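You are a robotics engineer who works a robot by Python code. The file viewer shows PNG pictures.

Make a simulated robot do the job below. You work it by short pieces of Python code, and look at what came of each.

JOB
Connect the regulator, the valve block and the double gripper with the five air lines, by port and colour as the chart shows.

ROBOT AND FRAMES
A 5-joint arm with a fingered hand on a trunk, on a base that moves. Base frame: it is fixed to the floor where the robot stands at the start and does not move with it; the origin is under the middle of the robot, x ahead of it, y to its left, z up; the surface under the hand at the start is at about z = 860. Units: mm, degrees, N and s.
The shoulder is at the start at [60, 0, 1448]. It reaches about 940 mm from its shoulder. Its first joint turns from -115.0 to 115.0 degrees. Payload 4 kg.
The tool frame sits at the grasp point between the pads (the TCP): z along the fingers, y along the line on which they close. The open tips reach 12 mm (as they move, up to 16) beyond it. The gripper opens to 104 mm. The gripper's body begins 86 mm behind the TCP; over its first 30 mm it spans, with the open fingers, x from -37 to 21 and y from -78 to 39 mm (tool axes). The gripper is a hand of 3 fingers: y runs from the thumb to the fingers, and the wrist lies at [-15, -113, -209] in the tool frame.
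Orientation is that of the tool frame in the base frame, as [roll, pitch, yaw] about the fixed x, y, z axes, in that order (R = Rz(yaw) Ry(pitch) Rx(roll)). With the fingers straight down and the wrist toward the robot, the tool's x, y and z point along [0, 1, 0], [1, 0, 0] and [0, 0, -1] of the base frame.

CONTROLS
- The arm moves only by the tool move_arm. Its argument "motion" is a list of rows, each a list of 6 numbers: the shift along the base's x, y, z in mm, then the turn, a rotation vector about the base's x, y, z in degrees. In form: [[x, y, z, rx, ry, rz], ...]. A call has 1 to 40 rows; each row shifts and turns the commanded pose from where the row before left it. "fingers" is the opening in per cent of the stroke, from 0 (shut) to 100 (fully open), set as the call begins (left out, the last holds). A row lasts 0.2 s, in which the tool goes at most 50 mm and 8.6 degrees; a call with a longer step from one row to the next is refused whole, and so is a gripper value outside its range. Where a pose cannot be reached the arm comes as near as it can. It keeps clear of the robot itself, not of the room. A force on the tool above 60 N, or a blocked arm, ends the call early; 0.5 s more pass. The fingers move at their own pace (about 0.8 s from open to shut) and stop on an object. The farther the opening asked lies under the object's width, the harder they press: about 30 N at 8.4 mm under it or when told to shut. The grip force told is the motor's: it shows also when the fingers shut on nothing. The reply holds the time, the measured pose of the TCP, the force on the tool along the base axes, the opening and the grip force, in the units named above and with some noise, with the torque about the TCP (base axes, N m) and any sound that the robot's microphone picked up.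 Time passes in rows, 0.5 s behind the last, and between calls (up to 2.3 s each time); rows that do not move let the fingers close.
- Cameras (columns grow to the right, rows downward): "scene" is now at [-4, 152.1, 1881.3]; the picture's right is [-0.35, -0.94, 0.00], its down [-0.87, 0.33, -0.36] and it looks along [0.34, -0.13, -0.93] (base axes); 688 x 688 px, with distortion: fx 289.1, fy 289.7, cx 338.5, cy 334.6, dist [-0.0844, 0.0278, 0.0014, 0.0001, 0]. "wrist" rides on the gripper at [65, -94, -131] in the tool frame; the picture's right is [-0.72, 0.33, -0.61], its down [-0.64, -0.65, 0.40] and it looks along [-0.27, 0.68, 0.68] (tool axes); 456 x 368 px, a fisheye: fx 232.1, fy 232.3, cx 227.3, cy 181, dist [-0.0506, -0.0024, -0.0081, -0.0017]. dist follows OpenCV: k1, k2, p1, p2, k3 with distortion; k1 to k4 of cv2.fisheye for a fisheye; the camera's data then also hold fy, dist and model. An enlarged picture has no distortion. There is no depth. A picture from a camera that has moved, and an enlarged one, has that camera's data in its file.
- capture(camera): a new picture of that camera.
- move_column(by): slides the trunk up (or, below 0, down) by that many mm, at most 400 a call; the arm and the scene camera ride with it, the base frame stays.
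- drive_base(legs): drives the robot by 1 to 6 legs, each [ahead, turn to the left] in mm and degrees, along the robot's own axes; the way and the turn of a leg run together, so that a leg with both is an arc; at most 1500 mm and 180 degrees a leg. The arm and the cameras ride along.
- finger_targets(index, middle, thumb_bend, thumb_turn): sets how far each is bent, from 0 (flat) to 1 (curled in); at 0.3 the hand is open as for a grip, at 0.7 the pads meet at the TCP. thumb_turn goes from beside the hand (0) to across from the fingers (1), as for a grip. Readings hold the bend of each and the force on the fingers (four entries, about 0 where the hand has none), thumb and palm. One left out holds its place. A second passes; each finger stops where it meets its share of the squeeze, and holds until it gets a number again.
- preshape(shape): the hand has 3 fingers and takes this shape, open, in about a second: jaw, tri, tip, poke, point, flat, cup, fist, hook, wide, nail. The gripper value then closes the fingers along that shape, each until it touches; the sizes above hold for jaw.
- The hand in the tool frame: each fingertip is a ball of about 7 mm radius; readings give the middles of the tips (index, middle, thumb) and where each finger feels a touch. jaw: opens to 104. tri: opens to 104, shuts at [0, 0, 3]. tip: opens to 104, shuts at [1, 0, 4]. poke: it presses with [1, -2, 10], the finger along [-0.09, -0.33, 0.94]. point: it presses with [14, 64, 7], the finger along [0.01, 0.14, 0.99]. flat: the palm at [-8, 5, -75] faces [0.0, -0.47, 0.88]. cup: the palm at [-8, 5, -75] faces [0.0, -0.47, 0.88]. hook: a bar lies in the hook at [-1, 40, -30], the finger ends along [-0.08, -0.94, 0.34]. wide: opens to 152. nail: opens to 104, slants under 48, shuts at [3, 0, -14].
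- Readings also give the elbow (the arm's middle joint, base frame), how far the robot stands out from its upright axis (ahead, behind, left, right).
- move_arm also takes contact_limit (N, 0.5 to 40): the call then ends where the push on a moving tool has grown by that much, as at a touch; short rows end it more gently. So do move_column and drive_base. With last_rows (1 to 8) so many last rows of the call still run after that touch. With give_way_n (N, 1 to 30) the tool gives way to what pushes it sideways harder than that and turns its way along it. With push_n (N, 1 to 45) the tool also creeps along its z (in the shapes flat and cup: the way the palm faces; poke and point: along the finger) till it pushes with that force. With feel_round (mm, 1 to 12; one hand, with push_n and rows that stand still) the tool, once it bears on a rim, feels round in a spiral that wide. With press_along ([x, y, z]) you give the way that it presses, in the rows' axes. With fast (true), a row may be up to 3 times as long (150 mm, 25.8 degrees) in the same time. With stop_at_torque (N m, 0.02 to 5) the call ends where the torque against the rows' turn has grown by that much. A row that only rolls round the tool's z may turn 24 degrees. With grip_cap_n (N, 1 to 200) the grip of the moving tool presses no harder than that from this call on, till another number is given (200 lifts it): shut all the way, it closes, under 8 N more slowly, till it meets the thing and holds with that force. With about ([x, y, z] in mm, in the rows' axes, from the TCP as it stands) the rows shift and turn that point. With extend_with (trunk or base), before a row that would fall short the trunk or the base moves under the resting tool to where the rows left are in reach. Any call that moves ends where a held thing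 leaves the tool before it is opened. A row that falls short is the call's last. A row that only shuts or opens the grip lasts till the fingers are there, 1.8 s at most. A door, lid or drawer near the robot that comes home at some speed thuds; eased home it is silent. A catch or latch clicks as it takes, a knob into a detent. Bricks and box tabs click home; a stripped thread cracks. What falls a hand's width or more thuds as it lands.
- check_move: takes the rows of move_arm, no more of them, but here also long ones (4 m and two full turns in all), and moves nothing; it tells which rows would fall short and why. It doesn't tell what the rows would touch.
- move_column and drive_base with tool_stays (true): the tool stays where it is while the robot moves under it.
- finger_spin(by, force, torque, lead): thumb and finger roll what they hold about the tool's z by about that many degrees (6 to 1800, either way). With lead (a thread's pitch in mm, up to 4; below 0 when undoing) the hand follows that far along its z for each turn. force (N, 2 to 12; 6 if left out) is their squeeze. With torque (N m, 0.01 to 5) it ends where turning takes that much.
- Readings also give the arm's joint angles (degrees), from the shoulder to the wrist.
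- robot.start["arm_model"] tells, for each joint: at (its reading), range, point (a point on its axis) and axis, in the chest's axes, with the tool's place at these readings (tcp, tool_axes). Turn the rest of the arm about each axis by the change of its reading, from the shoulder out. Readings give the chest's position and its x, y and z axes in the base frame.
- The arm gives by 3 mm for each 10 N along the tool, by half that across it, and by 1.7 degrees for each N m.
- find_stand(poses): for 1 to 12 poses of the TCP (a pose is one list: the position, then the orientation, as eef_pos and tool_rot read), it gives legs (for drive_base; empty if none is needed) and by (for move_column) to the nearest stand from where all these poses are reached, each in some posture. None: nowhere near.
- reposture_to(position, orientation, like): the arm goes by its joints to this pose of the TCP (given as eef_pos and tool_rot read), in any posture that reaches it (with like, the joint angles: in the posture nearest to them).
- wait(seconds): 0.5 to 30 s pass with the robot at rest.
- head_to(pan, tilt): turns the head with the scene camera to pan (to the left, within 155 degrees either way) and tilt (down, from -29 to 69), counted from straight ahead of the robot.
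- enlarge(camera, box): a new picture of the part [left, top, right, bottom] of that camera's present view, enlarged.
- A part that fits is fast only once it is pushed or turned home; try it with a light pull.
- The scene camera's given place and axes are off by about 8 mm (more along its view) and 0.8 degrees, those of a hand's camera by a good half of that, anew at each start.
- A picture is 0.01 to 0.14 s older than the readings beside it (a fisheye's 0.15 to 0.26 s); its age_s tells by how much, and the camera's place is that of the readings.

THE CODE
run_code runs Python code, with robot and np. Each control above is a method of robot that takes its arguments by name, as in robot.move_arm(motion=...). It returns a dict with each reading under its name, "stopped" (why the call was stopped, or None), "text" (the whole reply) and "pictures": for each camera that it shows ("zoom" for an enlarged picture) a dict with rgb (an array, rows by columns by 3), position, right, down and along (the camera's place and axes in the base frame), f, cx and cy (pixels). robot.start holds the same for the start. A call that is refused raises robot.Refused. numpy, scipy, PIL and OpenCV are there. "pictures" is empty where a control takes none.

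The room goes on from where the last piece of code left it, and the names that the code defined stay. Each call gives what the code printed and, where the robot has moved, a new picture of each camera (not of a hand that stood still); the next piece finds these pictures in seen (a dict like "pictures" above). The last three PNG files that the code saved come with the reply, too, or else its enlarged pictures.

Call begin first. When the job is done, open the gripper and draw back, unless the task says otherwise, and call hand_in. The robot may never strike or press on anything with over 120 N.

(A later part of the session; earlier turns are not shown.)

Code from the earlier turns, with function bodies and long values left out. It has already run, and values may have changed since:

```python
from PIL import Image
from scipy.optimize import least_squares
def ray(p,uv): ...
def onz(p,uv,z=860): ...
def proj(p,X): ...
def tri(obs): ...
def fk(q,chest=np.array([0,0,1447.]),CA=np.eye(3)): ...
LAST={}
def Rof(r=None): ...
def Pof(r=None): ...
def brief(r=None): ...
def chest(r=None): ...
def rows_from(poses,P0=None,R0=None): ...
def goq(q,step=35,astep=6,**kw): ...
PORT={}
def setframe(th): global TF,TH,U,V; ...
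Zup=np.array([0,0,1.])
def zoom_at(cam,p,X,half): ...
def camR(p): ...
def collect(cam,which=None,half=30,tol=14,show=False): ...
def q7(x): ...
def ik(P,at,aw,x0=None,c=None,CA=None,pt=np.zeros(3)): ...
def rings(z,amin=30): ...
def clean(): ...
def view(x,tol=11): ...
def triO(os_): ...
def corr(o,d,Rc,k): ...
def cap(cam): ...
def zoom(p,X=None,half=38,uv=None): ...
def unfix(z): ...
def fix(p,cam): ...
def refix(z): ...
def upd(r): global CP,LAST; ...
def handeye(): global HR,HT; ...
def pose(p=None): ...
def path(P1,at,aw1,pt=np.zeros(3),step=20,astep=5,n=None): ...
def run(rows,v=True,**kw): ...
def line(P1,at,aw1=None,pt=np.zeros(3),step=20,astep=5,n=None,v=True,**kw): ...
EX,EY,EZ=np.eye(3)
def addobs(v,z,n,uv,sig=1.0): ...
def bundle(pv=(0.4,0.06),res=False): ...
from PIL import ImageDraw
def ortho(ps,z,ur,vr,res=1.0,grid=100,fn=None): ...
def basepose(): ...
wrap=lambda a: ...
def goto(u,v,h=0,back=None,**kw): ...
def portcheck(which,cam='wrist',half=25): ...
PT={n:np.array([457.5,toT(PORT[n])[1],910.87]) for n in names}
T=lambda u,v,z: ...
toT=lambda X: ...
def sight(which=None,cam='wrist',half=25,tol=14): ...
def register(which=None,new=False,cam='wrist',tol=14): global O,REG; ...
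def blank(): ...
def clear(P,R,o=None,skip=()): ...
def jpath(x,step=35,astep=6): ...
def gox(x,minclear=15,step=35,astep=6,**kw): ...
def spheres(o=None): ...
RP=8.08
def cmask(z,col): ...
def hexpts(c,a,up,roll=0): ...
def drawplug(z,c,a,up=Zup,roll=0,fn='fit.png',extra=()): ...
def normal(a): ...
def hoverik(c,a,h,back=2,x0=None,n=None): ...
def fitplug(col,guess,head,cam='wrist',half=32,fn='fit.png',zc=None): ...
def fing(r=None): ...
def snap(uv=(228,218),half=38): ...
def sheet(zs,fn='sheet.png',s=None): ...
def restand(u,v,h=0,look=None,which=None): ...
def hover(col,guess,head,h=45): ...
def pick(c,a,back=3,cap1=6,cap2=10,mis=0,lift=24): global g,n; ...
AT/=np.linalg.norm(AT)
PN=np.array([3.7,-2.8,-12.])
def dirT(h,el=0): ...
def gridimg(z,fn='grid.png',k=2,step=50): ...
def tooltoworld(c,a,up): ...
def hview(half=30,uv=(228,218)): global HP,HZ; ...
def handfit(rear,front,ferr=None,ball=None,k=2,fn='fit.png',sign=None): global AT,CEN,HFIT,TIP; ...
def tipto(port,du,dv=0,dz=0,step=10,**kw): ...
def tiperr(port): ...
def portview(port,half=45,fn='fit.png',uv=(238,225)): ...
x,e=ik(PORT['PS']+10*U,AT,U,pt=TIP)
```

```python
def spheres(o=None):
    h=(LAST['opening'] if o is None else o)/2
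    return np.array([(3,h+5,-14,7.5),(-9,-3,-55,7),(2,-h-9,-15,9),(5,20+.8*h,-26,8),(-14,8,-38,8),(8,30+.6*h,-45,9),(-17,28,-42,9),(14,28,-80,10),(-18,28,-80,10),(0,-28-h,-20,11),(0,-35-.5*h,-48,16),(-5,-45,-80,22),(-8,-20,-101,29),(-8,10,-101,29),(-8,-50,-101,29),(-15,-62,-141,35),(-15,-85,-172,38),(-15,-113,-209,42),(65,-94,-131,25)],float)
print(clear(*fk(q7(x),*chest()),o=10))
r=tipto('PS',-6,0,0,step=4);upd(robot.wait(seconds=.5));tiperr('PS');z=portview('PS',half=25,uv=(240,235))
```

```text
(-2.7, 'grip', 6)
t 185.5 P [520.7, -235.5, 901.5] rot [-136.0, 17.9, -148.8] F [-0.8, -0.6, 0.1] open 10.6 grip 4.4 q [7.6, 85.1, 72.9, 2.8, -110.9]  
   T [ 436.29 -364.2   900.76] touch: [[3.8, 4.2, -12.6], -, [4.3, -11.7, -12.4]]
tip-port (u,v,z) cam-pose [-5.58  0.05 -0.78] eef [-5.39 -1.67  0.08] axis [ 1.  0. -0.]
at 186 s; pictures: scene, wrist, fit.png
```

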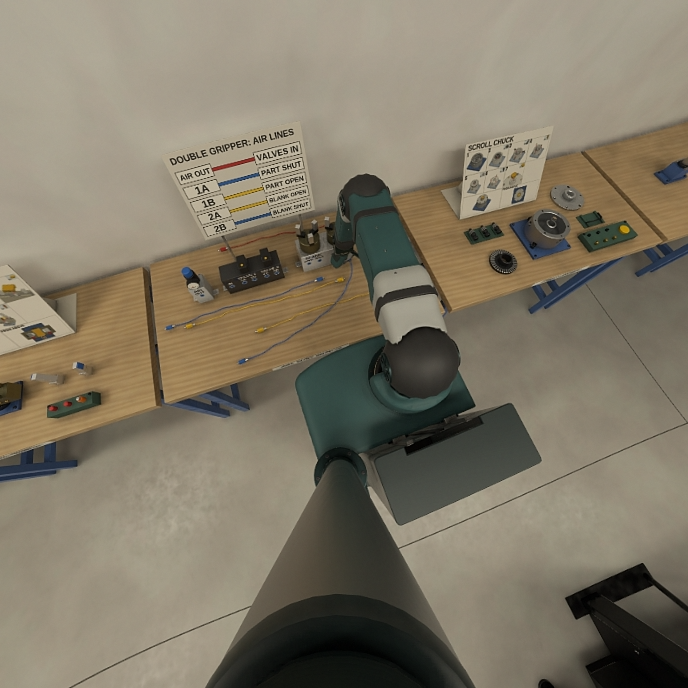

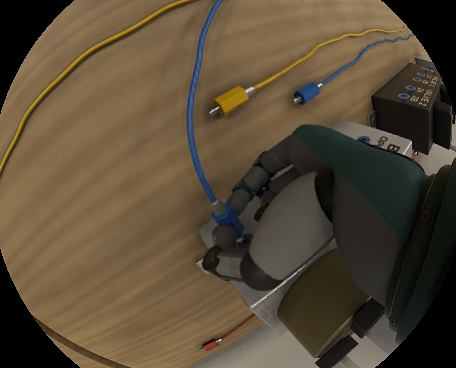

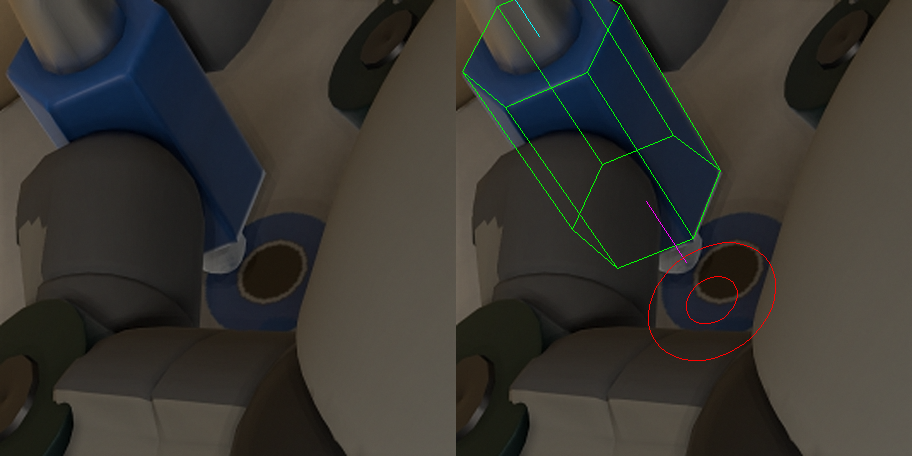

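```python
def holeat(z,uv,port):
    d=ray(z,uv);t=((PORT[port]-z['position'])@U)/(d@U);X=z['position']+t*d
    P,R=pose();e=(X-(P+R@TIP))@TF;print('hole-model',(X-PORT[port])@TF,'hole-tip',e,'ray',d@TF);return e
def nudge(du=0,dv=0,dz=0,step=1.0,**kw):
    P,R=pose();return line(P+R@TIP+du*U+dv*V+dz*Zup,AT,None,pt=TIP,step=step,**kw)
e=holeat(z,(273,271),'PS')
r=nudge(2,e[1],e[2],contact_limit=1.5);upd(robot.wait(seconds=.5));tiperr('PS');z=portview('PS',half=25,uv=(240,235))
```

```text
hole-model [-0.    3.3  -1.59] hole-tip [ 5.58  3.25 -0.81] ray [ 0.73  0.08 -0.68]
t 187.3 P [522.2, -231.2, 902.3] rot [-136.2, 17.9, -149.0] F [-0.6, -0.5, 0.2] open 10.6 grip 4.6 q [7.2, 85.3, 72.3, 3.2, -110.5]  
   T [ 439.45 -361.07  901.11] touch: [[4.4, 3.7, -12.3], -, [3.8, -10.9, -11.8]]
tip-port (u,v,z) cam-pose [-2.31  2.95 -0.32] eef [-2.65  1.65  0.88] axis [1. 0. 0.]
at 188 s; pictures: scene, wrist, fit.png
```

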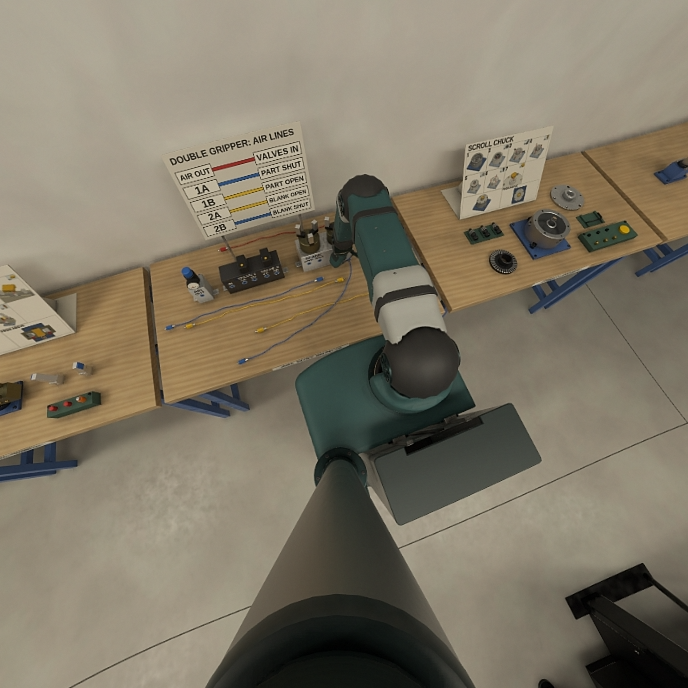

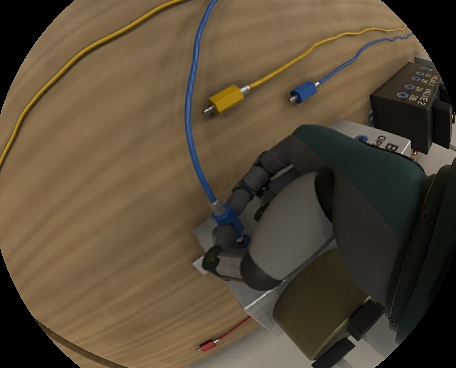

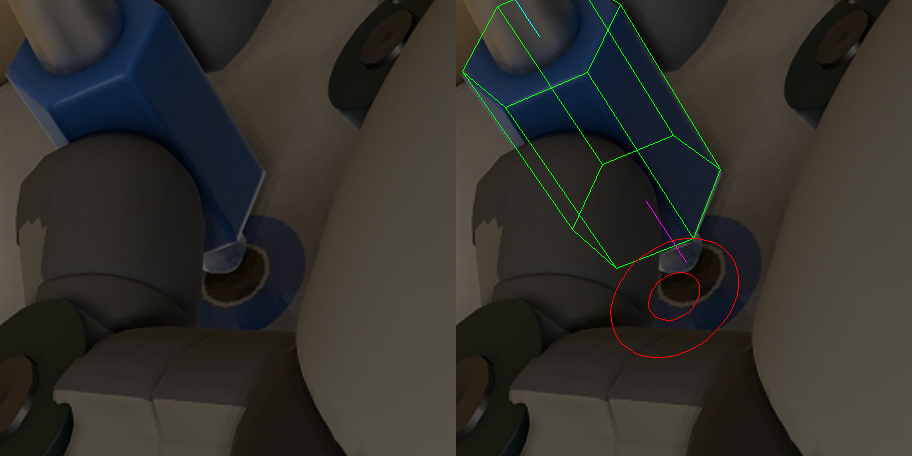

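```python
e=holeat(z,(236,276),'PS')
def push(d,lim,step=0.7,**kw):
    P,R=pose();rows,xs=path(P+R@TIP+d*U,AT,None,TIP,step=step);r=run(rows,contact_limit=lim,**kw);return r
def force():
    r=upd(robot.wait(seconds=.8));f=np.array(r.get('mean force',r['contact_force']))@TF;print('F(u,v,z)',f,'ff',r['finger forces']);return f
r=push(8,2);force();tiperr('PS');z=portview('PS',half=25,uv=(240,235))
```

```text
hole-model [ 0.    2.67 -0.67] hole-tip [ 2.31 -0.27 -0.35] ray [ 0.73  0.07 -0.68]
t 190.4 P [525.6, -230.6, 901.1] rot [-136.2, 17.9, -149.0] F [-1.0, -0.3, 1.2] open 9.1 grip 6.3 q [7.1, 85.7, 71.2, 3.8, -110.4] STOP: stopped in row 11: the force on the tool changed by as much as was asked; the commanded pose now lies on the row's line, as far along as the tool got
   T [ 442.03 -361.35  900.11] touch: [[2.6, 4.0, -10.1], -, [2.7, -10.7, -11.0]] stopped in row 11: the force on the tool changed by as much as was asked; the commanded pose now lies on the row's line, as far along as the tool got
F(u,v,z) [-0.81 -0.14  0.15] ff [5.9, 0.0, 0.0, 0.0, 5.4, 0.0]
tip-port (u,v,z) cam-pose [ 0.37  2.68 -1.27] eef [ 0.81  1.4  -0.32] axis [ 1.  0. -0.]
at 191 s; pictures: scene, wrist, fit.png
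```

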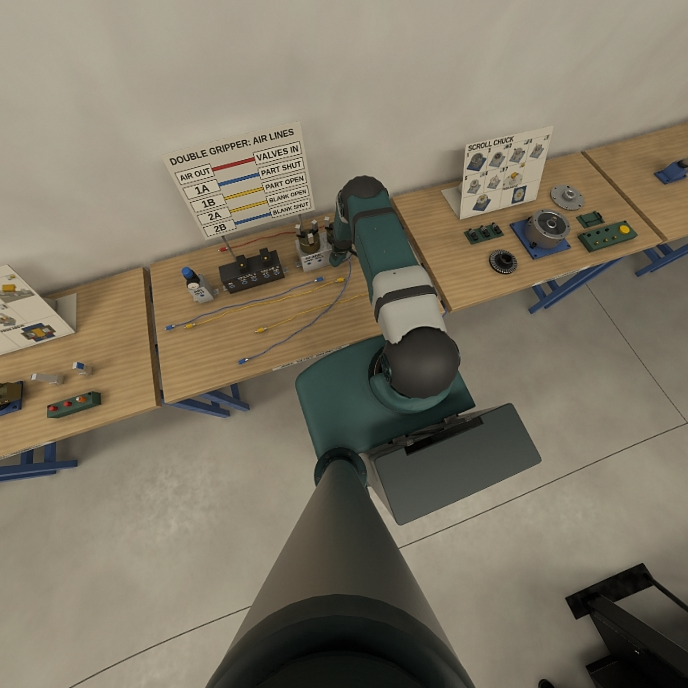

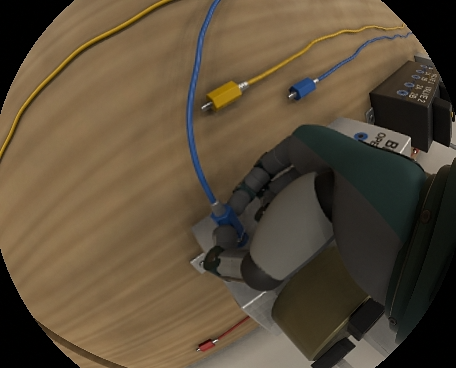

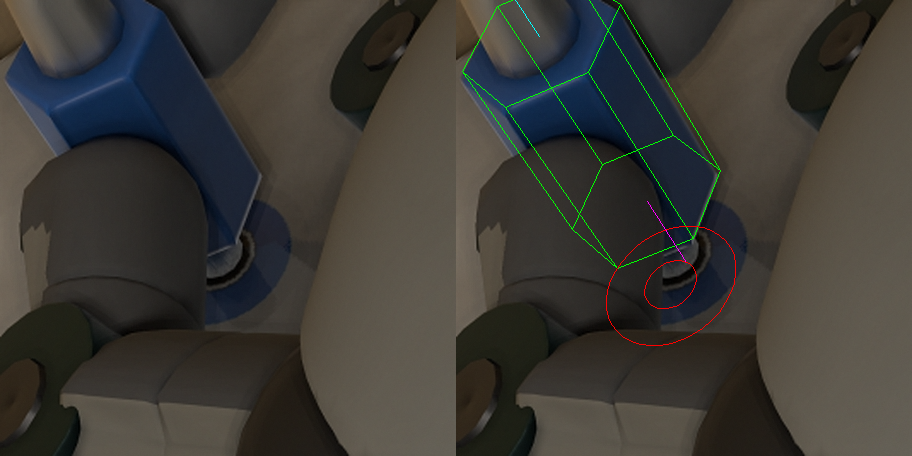

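```python
def press(F,rows=8,**kw):
    r=run([[0]*6]*rows,push_n=F,press_along=U.tolist(),**kw);print('F(u,v,z)',np.array(r.get('mean force',r['contact_force']))@TF,'ff',r['finger forces']);return r
r=press(4);tiperr('PS');z=portview('PS',half=30,uv=(236,228))
```

```text
t 193.3 P [527.5, -229.8, 900.9] rot [-136.1, 17.8, -149.0] F [-2.4, -0.3, -0.3] open 8.3 grip 9.9 q [7.1, 86.0, 70.5, 4.4, -110.5]  
   T [ 444.19 -363.    901.65] touch: [[0.8, 4.0, -9.9], -, [1.3, -10.4, -9.6]]
F(u,v,z) [-2.9   0.13 -0.7 ] ff [11.5, 0.0, 0.0, 0.0, 10.2, 0.0]
tip-port (u,v,z) cam-pose [2.55 1.   0.36] eef [ 2.97  1.64 -0.44] axis [1. 0. 0.]
at 193 s; pictures: scene, wrist, fit.png
```

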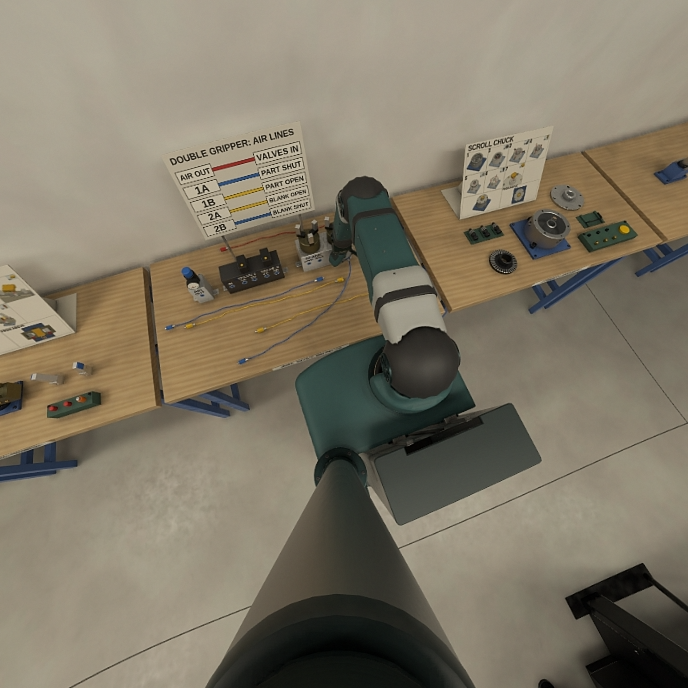

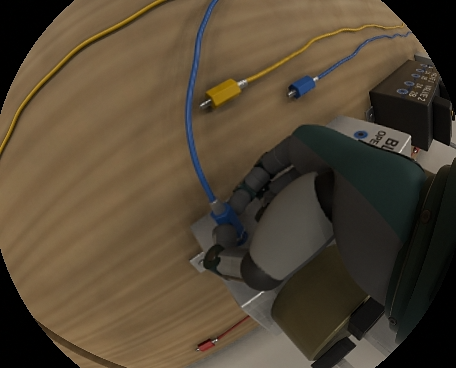

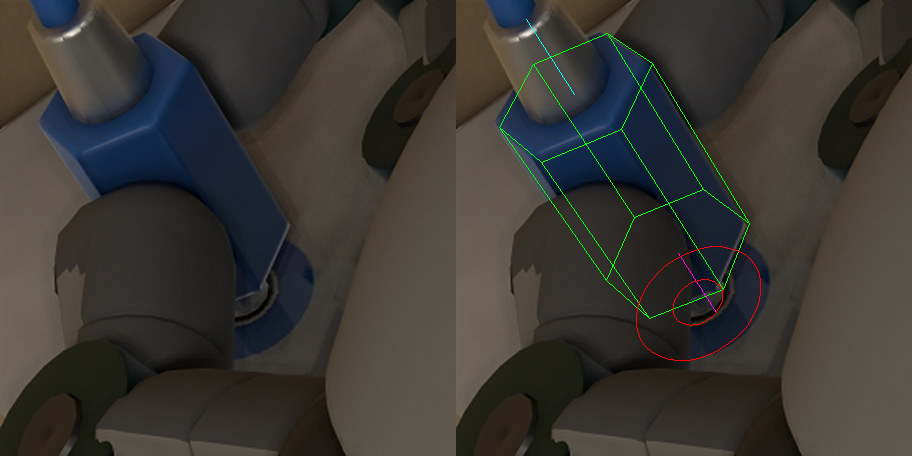

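```python
r=press(8,grip_cap_n=20);fing();tiperr('PS');z=portview('PS',half=30,uv=(236,228))
```

```text
t 195.1 P [530.4, -229.7, 899.6] rot [-136.1, 17.7, -148.9] F [-8.4, -2.0, -2.4] open 5.8 grip 20.1 q [7.1, 86.5, 69.4, 5.1, -110.4]  
   T [ 447.04 -361.75  899.03] touch: [[1.3, 3.9, -9.6], -, [1.7, -10.3, -9.2]]
F(u,v,z) [-6.07  0.3  -1.79] ff [21.6, 0.0, 0.0, 0.0, 20.6, 0.0]
   ff [21.6, 0.0, 0.0, 0.0, 20.6, 0.0] tips [[2.7, 9.1, -12.9], [-8.6, -3.5, -59.3], [4.0, -14.8, -14.1]] touch [[1.3, 3.9, -9.6], None, [1.7, -10.3, -9.2]] bend [0.75, 1.0, 0.5, 1.0]
tip-port (u,v,z) cam-pose [ 5.43  2.29 -2.33] eef [ 5.8   0.98 -1.77] axis [ 1.  0. -0.]
at 195 s; pictures: scene, wrist, fit.png
```

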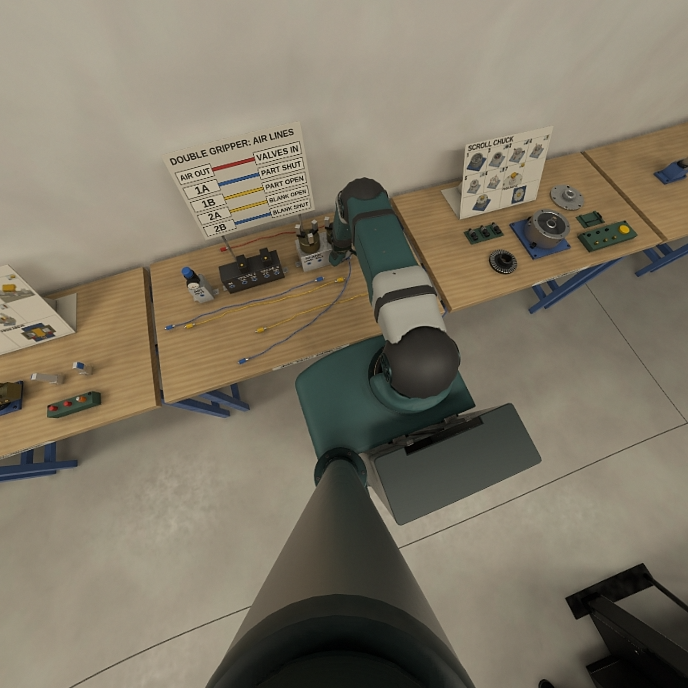

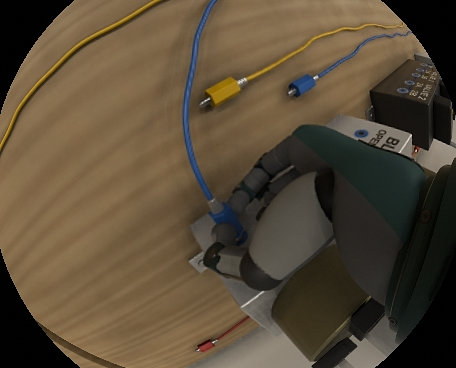

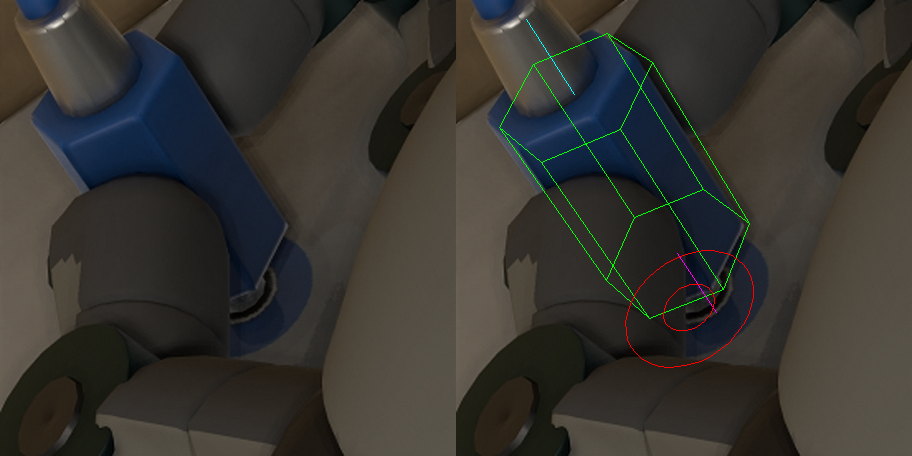

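```python
r=press(14,grip_cap_n=30);fing();tiperr('PS');z=portview('PS',half=30,uv=(236,228))
```

```text
t 196.8 P [530.6, -228.1, 898.7] rot [-136.3, 17.6, -149.1] F [-13.5, -4.8, -4.0] open 4.8 grip 30.0 q [7.0, 86.9, 68.4, 5.9, -110.4]  
   T [ 448.23 -361.16  899.03] touch: [[1.7, 4.3, -10.4], -, [3.0, -10.1, -10.0]]
F(u,v,z) [-12.21  -0.47  -3.29] ff [32.0, 0.1, 0.1, 0.0, 31.4, 0.1]
   ff [32.0, 0.1, 0.1, 0.0, 31.4, 0.1] tips [[4.6, 7.9, -13.2], [-8.6, -3.5, -59.3], [3.6, -15.4, -14.4]] touch [[1.7, 4.3, -10.4], None, [3.0, -10.1, -10.0]] bend [0.75, 1.0, 0.5, 1.0]
tip-port (u,v,z) cam-pose [ 6.66  2.86 -2.37] eef [ 6.46  2.4  -2.7 ] axis [ 1.    0.   -0.01]
at 197 s; pictures: scene, wrist, fit.png
```

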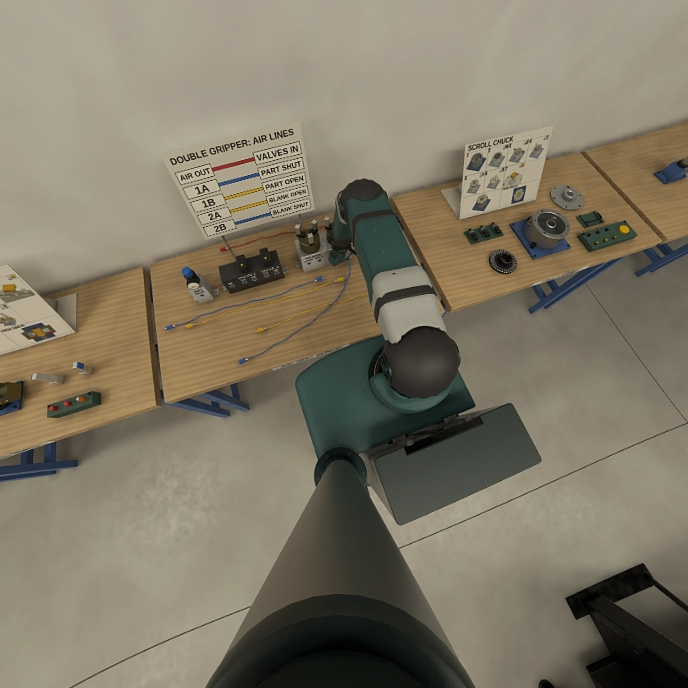

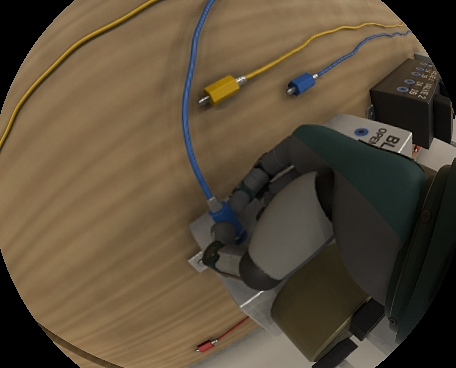

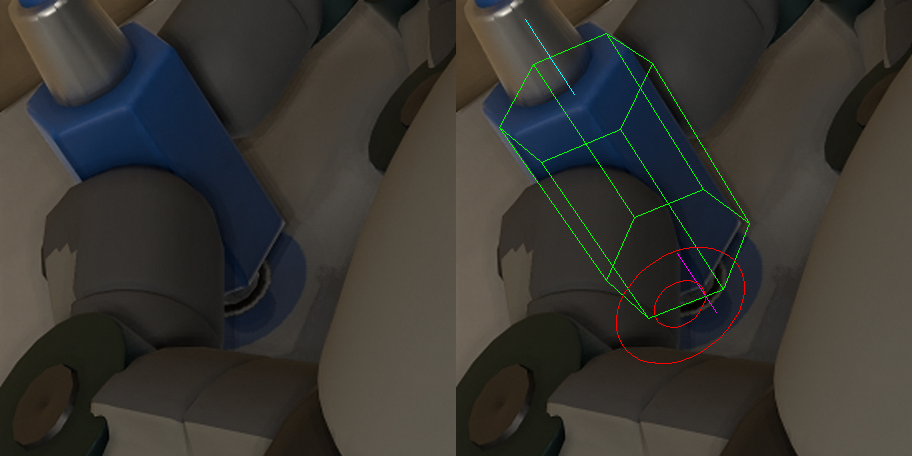

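```python
r=press(4,rows=10,grip_cap_n=20);fing();tiperr('PS')
z=hview(30,(232,222))
```

```text
t 199.2 P [530.3, -229.6, 899.1] rot [-136.2, 17.8, -149.1] F [-4.0, -2.6, -3.2] open 4.7 grip 20.7 q [7.1, 86.5, 69.4, 5.1, -110.4]  
   T [ 447.5  -362.17  900.47] touch: [[1.0, 3.8, -9.4], -, [0.5, -10.2, -9.1]]
F(u,v,z) [-5.77 -1.8  -1.78] ff [25.1, 0.0, 0.0, 0.1, 27.5, 0.0]
   ff [25.1, 0.0, 0.0, 0.1, 27.5, 0.0] tips [[2.5, 8.9, -13.1], [-8.6, -3.5, -59.3], [2.5, -15.4, -13.7]] touch [[1.0, 3.8, -9.4], None, [0.5, -10.2, -9.1]] bend [0.75, 1.0, 0.5, 1.0]
tip-port (u,v,z) cam-pose [ 5.88  1.84 -0.85] eef [ 5.73  1.04 -2.25] axis [ 1.  0. -0.]
at 200 s; pictures: scene, wrist, grid.png
```

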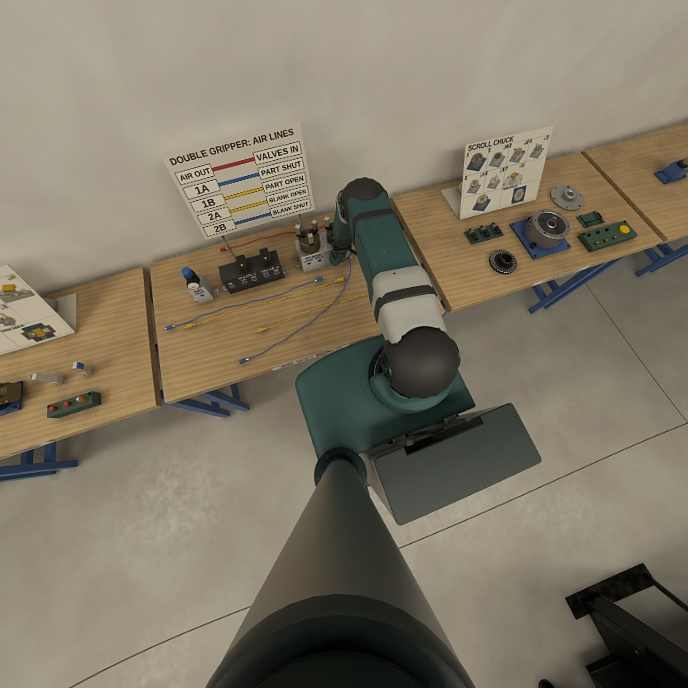

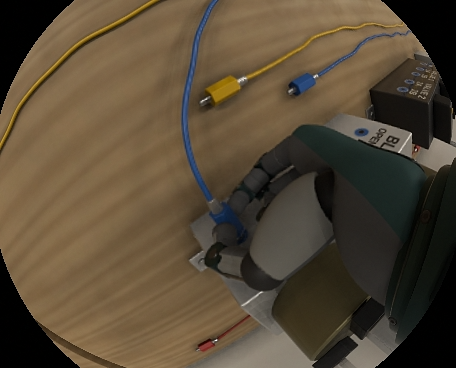

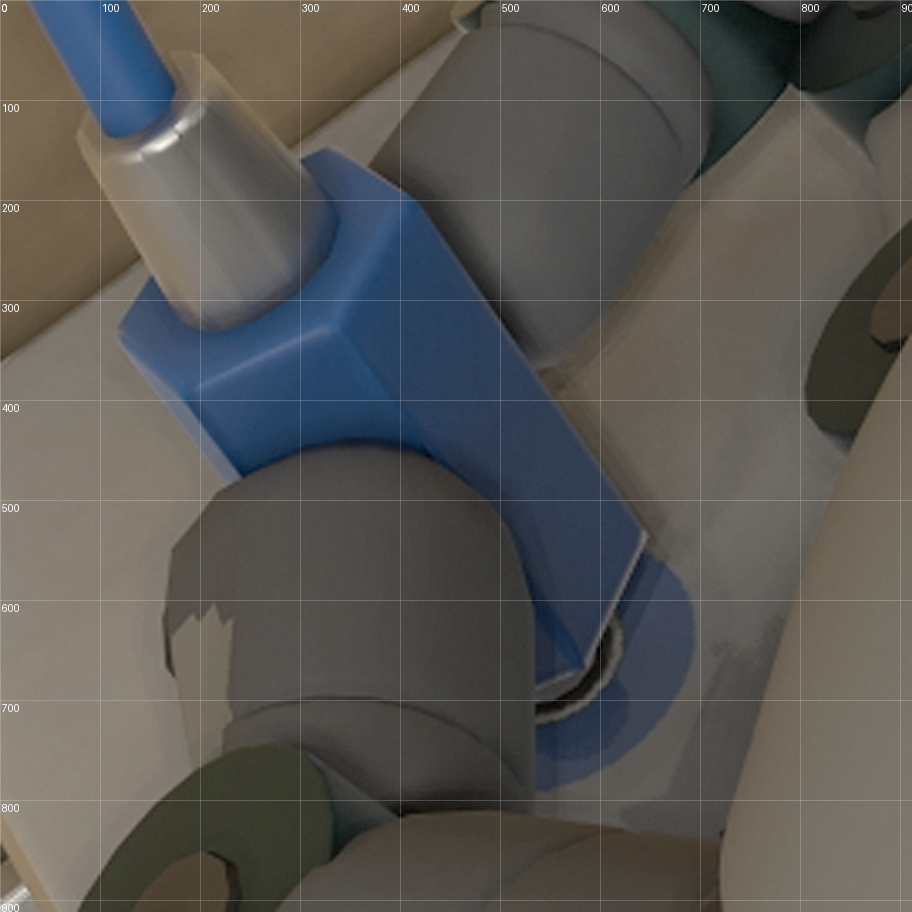

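```python
def depth(uv,k=2):
    P,R=HP;d=ray(HZ,(np.array(uv)+.5)/k-.5);o=HZ['position'];t=P+R@TIP;a=R@AT
    A=np.array([d,-a]).T;s=np.linalg.lstsq(A,t-o,rcond=None)[0];X=o+s[0]*d
    print('stem depth',round(-s[1],1),'miss',(X-(t+s[1]*a))@TF,'hole T',toT(X));return -s[1]
handfit({0:(118,332),1:(190,397),2:(335,325),3:(413,198),4:(325,147)},{2:(585,667),3:(649,537)},ferr=(143,105))
depth((567,671))
```

```text
centre [  2.5   -3.34 -10.72] axis [-0.95 -0.03  0.3 ] tip [-18.5   -4.02  -4.2 ] res [-1.2  2.4 -2.7 -0.7  1.4 -0.8 -1.4 -1.1  4.1 -0.2  0.5 -0.5 -1.4 -0.6  1.   1.4 -1.  -0.1  0.2] sd [0.37 0.53 0.67] [0.57 0.61]
world axis [0.99 0.04 0.11] tip T [ 462.77 -357.98  911.7 ]
stem depth 4.4 miss [-0.02  0.4   0.02] hole T [ 458.41 -357.73  911.24]
at 200 s; pictures: fit.png
```

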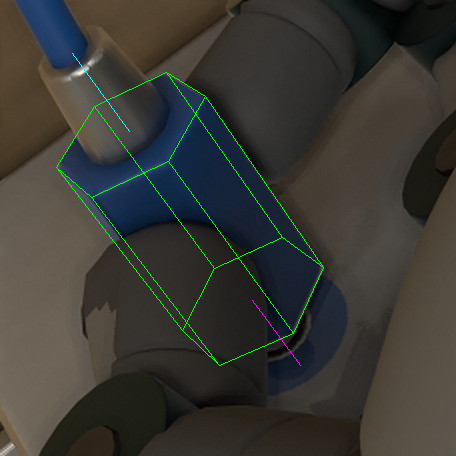

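```python
def shift(du=0,dv=0,dz=0,n=2,**kw):
    P,R=pose();rows,xs=path(P+R@TIP+du*U+dv*V+dz*Zup,AT,None,TIP,n=n);return run(rows,**kw)
r=shift(0,0.6,2.5);force();tiperr('PS')
z1=snap((232,222),30)
r=press(12,rows=8,grip_cap_n=25);fing();tiperr('PS')
z2=snap((232,222),30);sheet([z1,z2],'fit.png')
```

```text
t 200.2 P [530.9, -230.2, 900.4] rot [-136.2, 17.8, -149.0] F [-3.3, -3.7, -5.1] open 4.8 grip 20.4 q [7.1, 86.3, 69.6, 5.1, -110.3]  
   T [ 447.48 -362.09  900.81] touch: [[1.4, 3.8, -9.5], -, [1.4, -10.0, -9.2]]
F(u,v,z) [-4.97 -2.56 -4.97] ff [26.2, 0.1, 0.0, 0.1, 28.2, 0.0]
tip-port (u,v,z) cam-pose [5.33 2.14 1.08] eef [5.49 0.51 0.72] axis [0.99 0.03 0.11]
t 202.7 P [529.7, -229.0, 900.2] rot [-136.2, 17.8, -149.0] F [-10.7, -8.4, -2.2] open 4.7 grip 24.6 q [7.0, 86.6, 69.0, 5.6, -110.2]  
   T [ 447.53 -362.51  900.68] touch: [[2.3, 4.0, -8.5], -, [1.0, -10.4, -8.7]]
F(u,v,z) [-10.49  -4.34  -2.89] ff [26.5, 0.1, 0.0, 0.0, 30.2, 0.1]
   ff [26.5, 0.1, 0.0, 0.0, 30.2, 0.1] tips [[3.2, 8.7, -13.4], [-8.6, -3.5, -59.3], [2.5, -15.4, -13.7]] touch [[2.3, 4.0, -8.5], None, [1.0, -10.4, -8.7]] bend [0.75, 1.0, 0.5, 1.0]
tip-port (u,v,z) cam-pose [5.32 1.73 0.99] eef [4.69 2.09 0.52] axis [0.99 0.03 0.11]
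at 203 s; pictures: scene, wrist, fit.png
```

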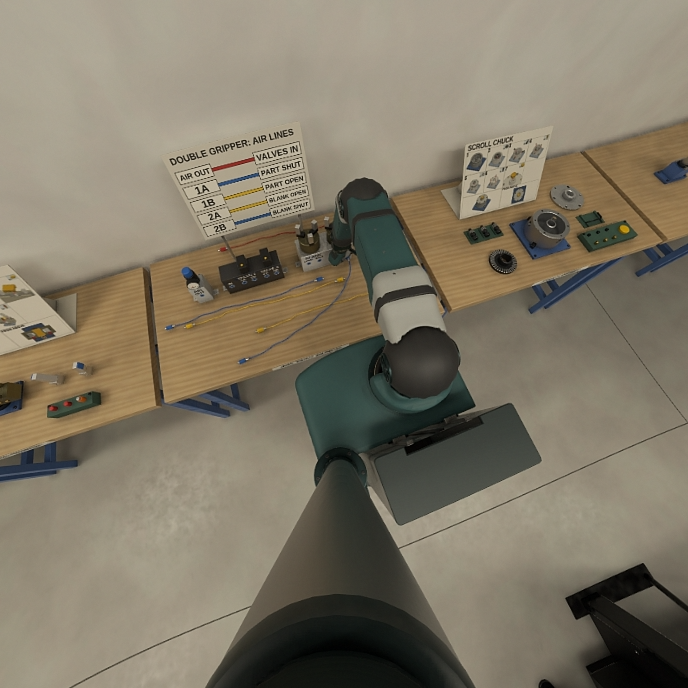

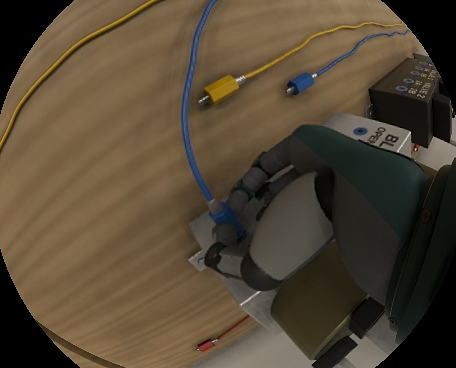

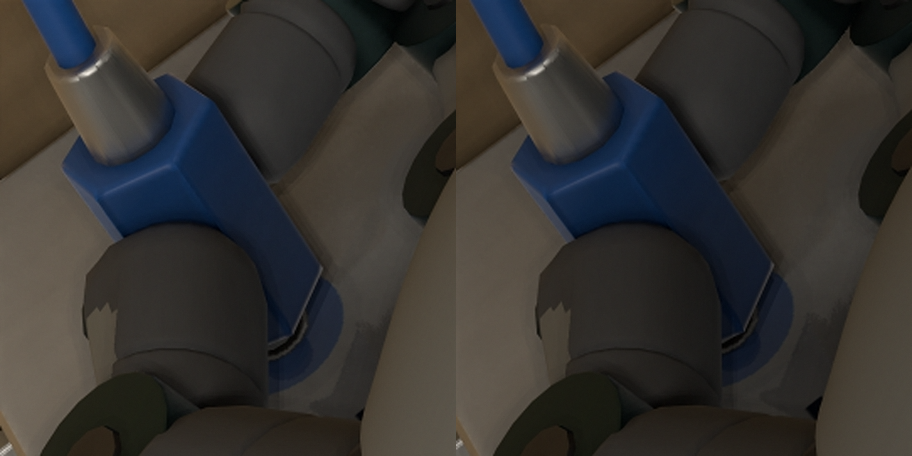

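```python
r=press(3,rows=10,grip_cap_n=25)
P,R=pose()
r=line(P+R@TIP-1.0*V-1.5*Zup,AT,U,pt=TIP,n=5);f=force();tiperr('PS');print(LAST['ft_torque'])
def nullside(k=0.25,it=3,tol=0.8):
    for i in range(it):
        f=force()
        if np.hypot(f[1],f[2])<tol: break
        shift(0,np.clip(k*f[1],-1.5,1.5),np.clip(k*f[2],-1.5,1.5),n=1,v=False)
nullside();tiperr('PS');print(LAST['ft_torque'])
z=hview(30,(232,222))
```

```text
t 204.9 P [530.0, -229.8, 900.6] rot [-136.3, 17.9, -149.1] F [-1.7, -4.4, -3.4] open 4.7 grip 25.4 q [7.1, 86.2, 69.7, 5.1, -110.3]  
   T [ 446.37 -362.82  902.13] touch: [[1.7, 3.9, -9.3], -, [1.4, -10.5, -8.6]]
F(u,v,z) [-4.29 -3.6  -3.44] ff [26.8, 0.0, 0.1, 0.1, 30.0, 0.0]
t 206.2 P [527.8, -230.1, 902.6] rot [-139.0, 12.5, -151.8] F [-3.0, -3.5, -2.2] open 4.8 grip 24.5 q [7.2, 87.5, 63.7, 15.8, -108.1]  
   T [ 446.58 -363.6   902.29] touch: [[1.2, 3.6, -8.7], -, [0.3, -9.4, -9.6]]
F(u,v,z) [-3.53 -1.9  -3.1 ] ff [26.4, 0.0, 0.1, 0.0, 27.6, 0.0]
tip-port (u,v,z) cam-pose [ 5.57 -0.17  1.07] eef [3.75 0.72 1.4 ] axis [ 1. -0.  0.]
[0.04, 0.01, -0.04]
F(u,v,z) [-3.41 -2.08 -3.13] ff [26.4, 0.0, 0.1, 0.0, 27.7, 0.0]
t 208.0 P [527.9, -230.2, 902.4] rot [-139.0, 12.5, -151.8] F [-2.8, -2.5, 0.8] open 4.8 grip 25.1 q [7.2, 87.6, 63.6, 15.8, -108.1]  
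   T [ 446.58 -363.8   902.16] touch: [[0.5, 4.6, -9.5], -, [1.1, -10.0, -9.8]]
F(u,v,z) [-4.12 -1.73 -0.32] ff [25.9, 0.0, 0.0, 0.0, 28.0, 0.0]
t 209.3 P [527.6, -230.2, 902.1] rot [-138.9, 12.3, -151.9] F [-4.3, -3.5, -0.7] open 4.5 grip 25.3 q [7.2, 87.6, 63.6, 15.8, -108.1]  
   T [ 445.95 -362.07  902.1 ] touch: [[1.2, 4.2, -8.4], -, [0.0, -10.9, -9.0]]
F(u,v,z) [-4.54 -1.43 -0.8 ] ff [28.6, 0.0, 0.0, 0.0, 28.5, 0.1]
t 210.6 P [528.7, -231.5, 901.6] rot [-138.9, 12.3, -151.8] F [-4.2, -0.5, -0.3] open 4.5 grip 25.0 q [7.2, 87.7, 63.4, 15.9, -108.2]  
   T [ 445.99 -362.52  901.67] touch: [[0.9, 4.5, -8.2], -, [0.4, -10.5, -9.2]]
tip-port (u,v,z) cam-pose [4.99 0.95 0.42] eef [ 4.27 -0.85  0.34] axis [ 1.   -0.    0.01]
[0.02, -0.05, 0.03]
at 211 s; pictures: scene, wrist, grid.png
```

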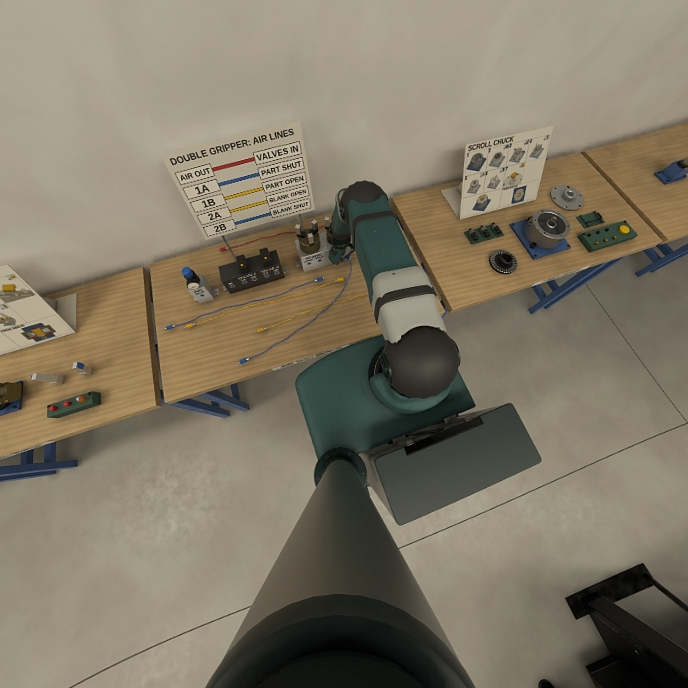

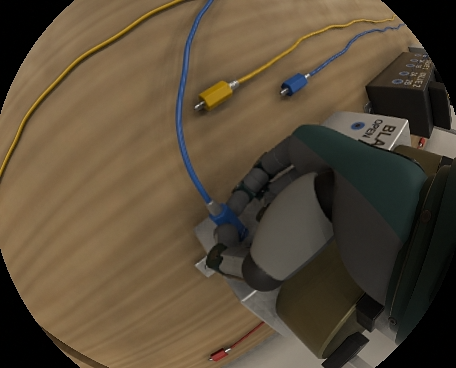

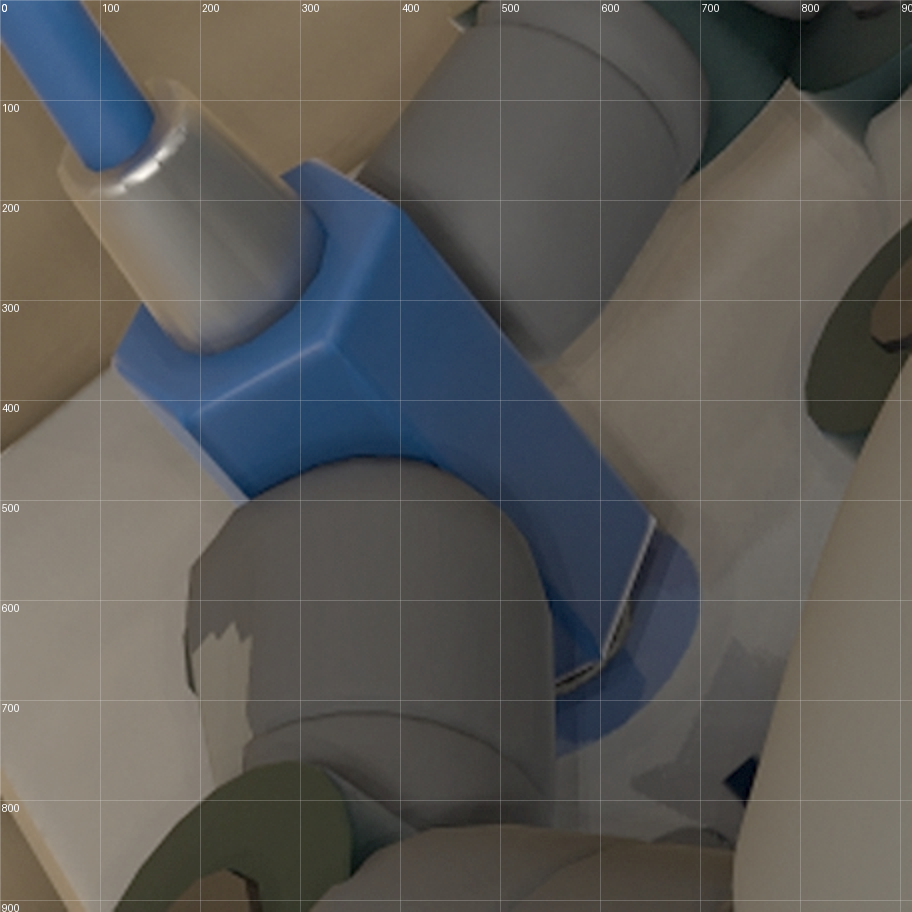

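```python
handfit({0:(112,362),1:(190,422),2:(330,345),3:(403,210),4:(315,158)},{2:(603,660),3:(657,520)},ferr=(122,138))
depth((572,637))
S=cap('scene');z=zoom(S,PORT['PS'],half=18);Image.fromarray(z['rgb']).save('fit2.png')
```

```text
centre [  2.26  -3.52 -10.79] axis [-0.96  0.04  0.27] tip [-18.93  -2.75  -4.9 ] res [ 0.5  0.8 -2.7  0.9  1.3 -0.5 -2.5 -1.2  1.8 -0.2  0.1 -1.1 -0.5  0.5  2.   0.7 -1.5  0.1  0.1] sd [0.38 0.54 0.68] [0.54 0.61]
world axis [ 1.    0.07 -0.01] tip T [ 462.65 -357.72  911.1 ]
stem depth 5.8 miss [-0.04  0.55  0.02] hole T [ 456.82 -357.56  911.2 ]
at 211 s; pictures: fit.png, fit2.png
```

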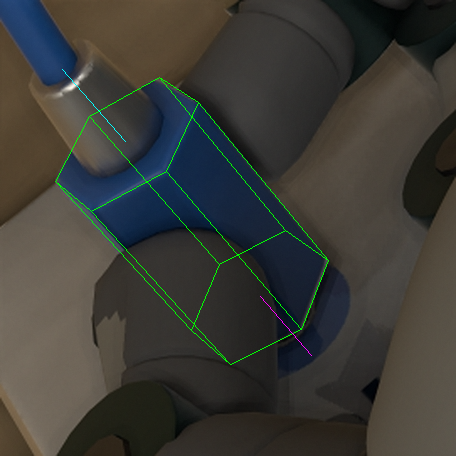

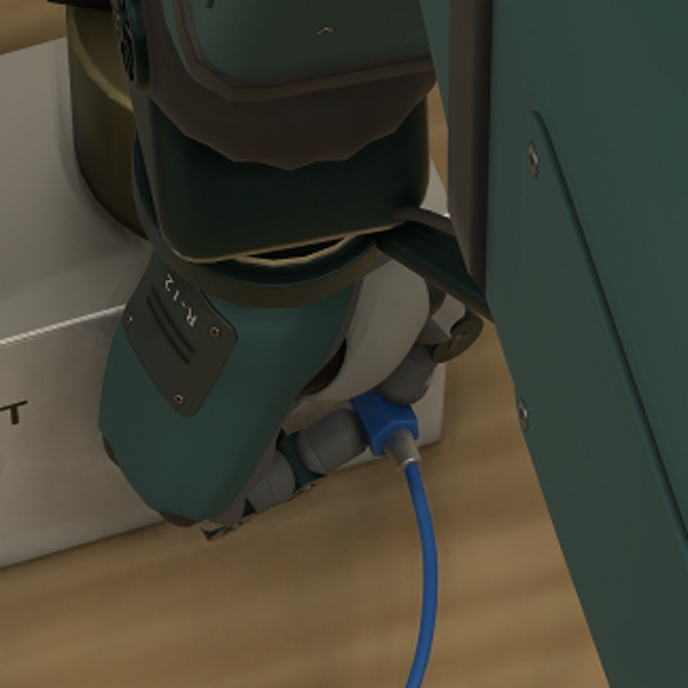

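```python
r=shift(0,1.0,0.3,n=1,v=False)
zs=[]
for F in (10,16,22):
    r=press(F,rows=7,grip_cap_n=30);tiperr('PS');zs.append(snap((232,222),30))
    if 'click' in r['text'] or r['finger forces'][1]>2: break
    f=np.array(r['mean force'])@TF
sheet(zs,'fit.png',400)
```

```text
t 211.4 P [528.6, -231.4, 901.7] rot [-138.9, 12.3, -151.8] F [-3.3, -2.3, -1.8] open 4.5 grip 25.0 q [7.2, 87.6, 63.6, 15.8, -108.2]  
   T [ 445.9  -362.44  901.87] touch: [[1.2, 4.1, -8.3], -, [0.3, -9.7, -9.0]]
t 213.1 P [528.6, -230.0, 900.4] rot [-139.1, 12.2, -152.1] F [-9.6, -4.9, -0.9] open 4.5 grip 30.1 q [7.1, 88.0, 62.7, 16.5, -107.9]  
   T [ 446.01 -361.62  900.74] touch: [[1.0, 3.4, -8.8], -, [0.9, -10.0, -9.4]]
F(u,v,z) [-8.23 -1.9  -0.98] ff [30.7, 0.0, 0.0, 0.1, 30.6, 0.1]
tip-port (u,v,z) cam-pose [ 5.22  3.28 -0.77] eef [ 4.79  2.01 -1.09] axis [ 1.    0.06 -0.02]
t 214.7 P [532.0, -228.6, 900.1] rot [-139.0, 12.1, -151.6] F [-13.3, -4.9, -2.8] open 4.6 grip 30.0 q [7.0, 88.6, 61.5, 17.2, -108.3]  
   T [ 449.46 -361.35  901.27] touch: [[1.2, 3.5, -9.9], [-18.0, 24.7, -30.1], [1.7, -10.1, -8.6]]
F(u,v,z) [-13.28  -1.52  -2.19] ff [30.9, 7.4, 0.0, 0.1, 30.0, 0.0]
tip-port (u,v,z) cam-pose [ 8.63  3.67 -0.24] eef [ 8.41  2.6  -1.42] axis [ 1.    0.07 -0.02]
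at 215 s; pictures: scene, wrist, fit.png
```

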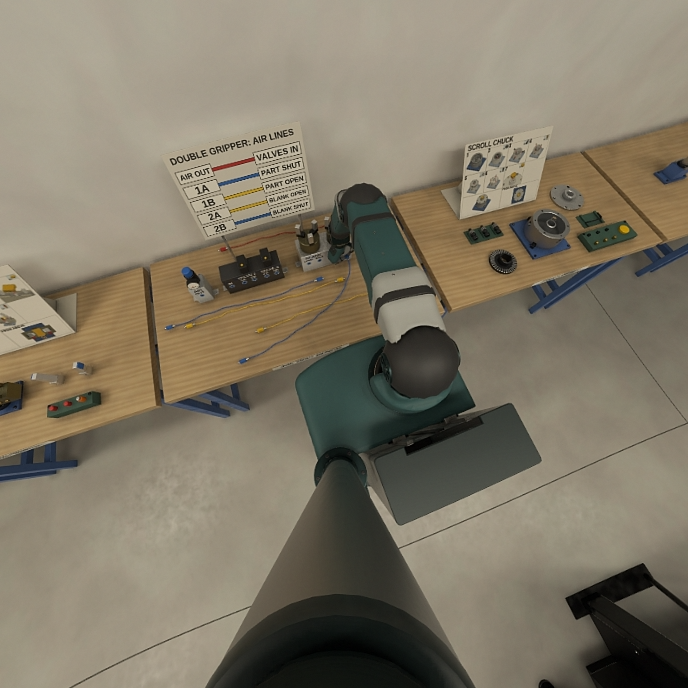

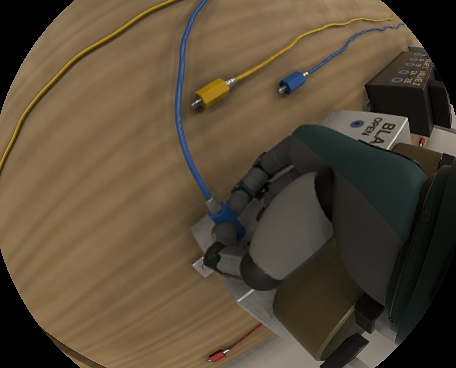

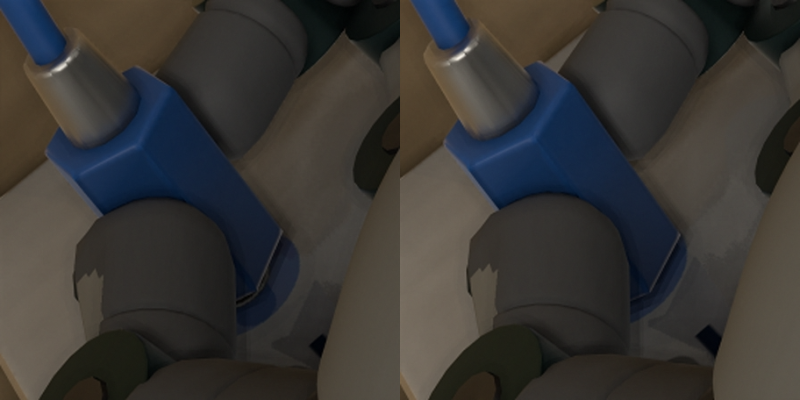

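```python
r=press(1,rows=12)
r=run([[0]*6]*4,fingers=24);force()
z=hview(30,(232,222))
```

```text
t 217.3 P [531.7, -229.0, 900.4] rot [-139.0, 12.1, -151.5] F [-2.9, -0.5, -2.0] open 4.1 grip 29.7 q [7.1, 88.2, 62.2, 16.8, -108.4]  
   T [ 449.07 -361.7   901.71] touch: [[1.9, 3.8, -8.7], [-17.8, 24.4, -30.5], [1.9, -10.3, -9.0]]
F(u,v,z) [-2.3  -0.07 -3.61] ff [31.1, 3.2, 0.1, 0.1, 30.7, 0.0]
t 219.6 P [530.0, -227.9, 900.7] rot [-138.8, 12.2, -151.3] F [-4.5, -1.9, 0.8] open 25.3 grip 0.1 q [7.0, 88.1, 62.6, 16.5, -108.6]  
   T [ 448.27 -360.58  900.19] touch: [-, [-17.3, 18.0, -25.5], -]
F(u,v,z) [-3.75 -0.43  0.06] ff [0.0, 1.9, 0.1, 0.0, 0.0, 0.0]
at 221 s; pictures: scene, wrist, grid.png
```

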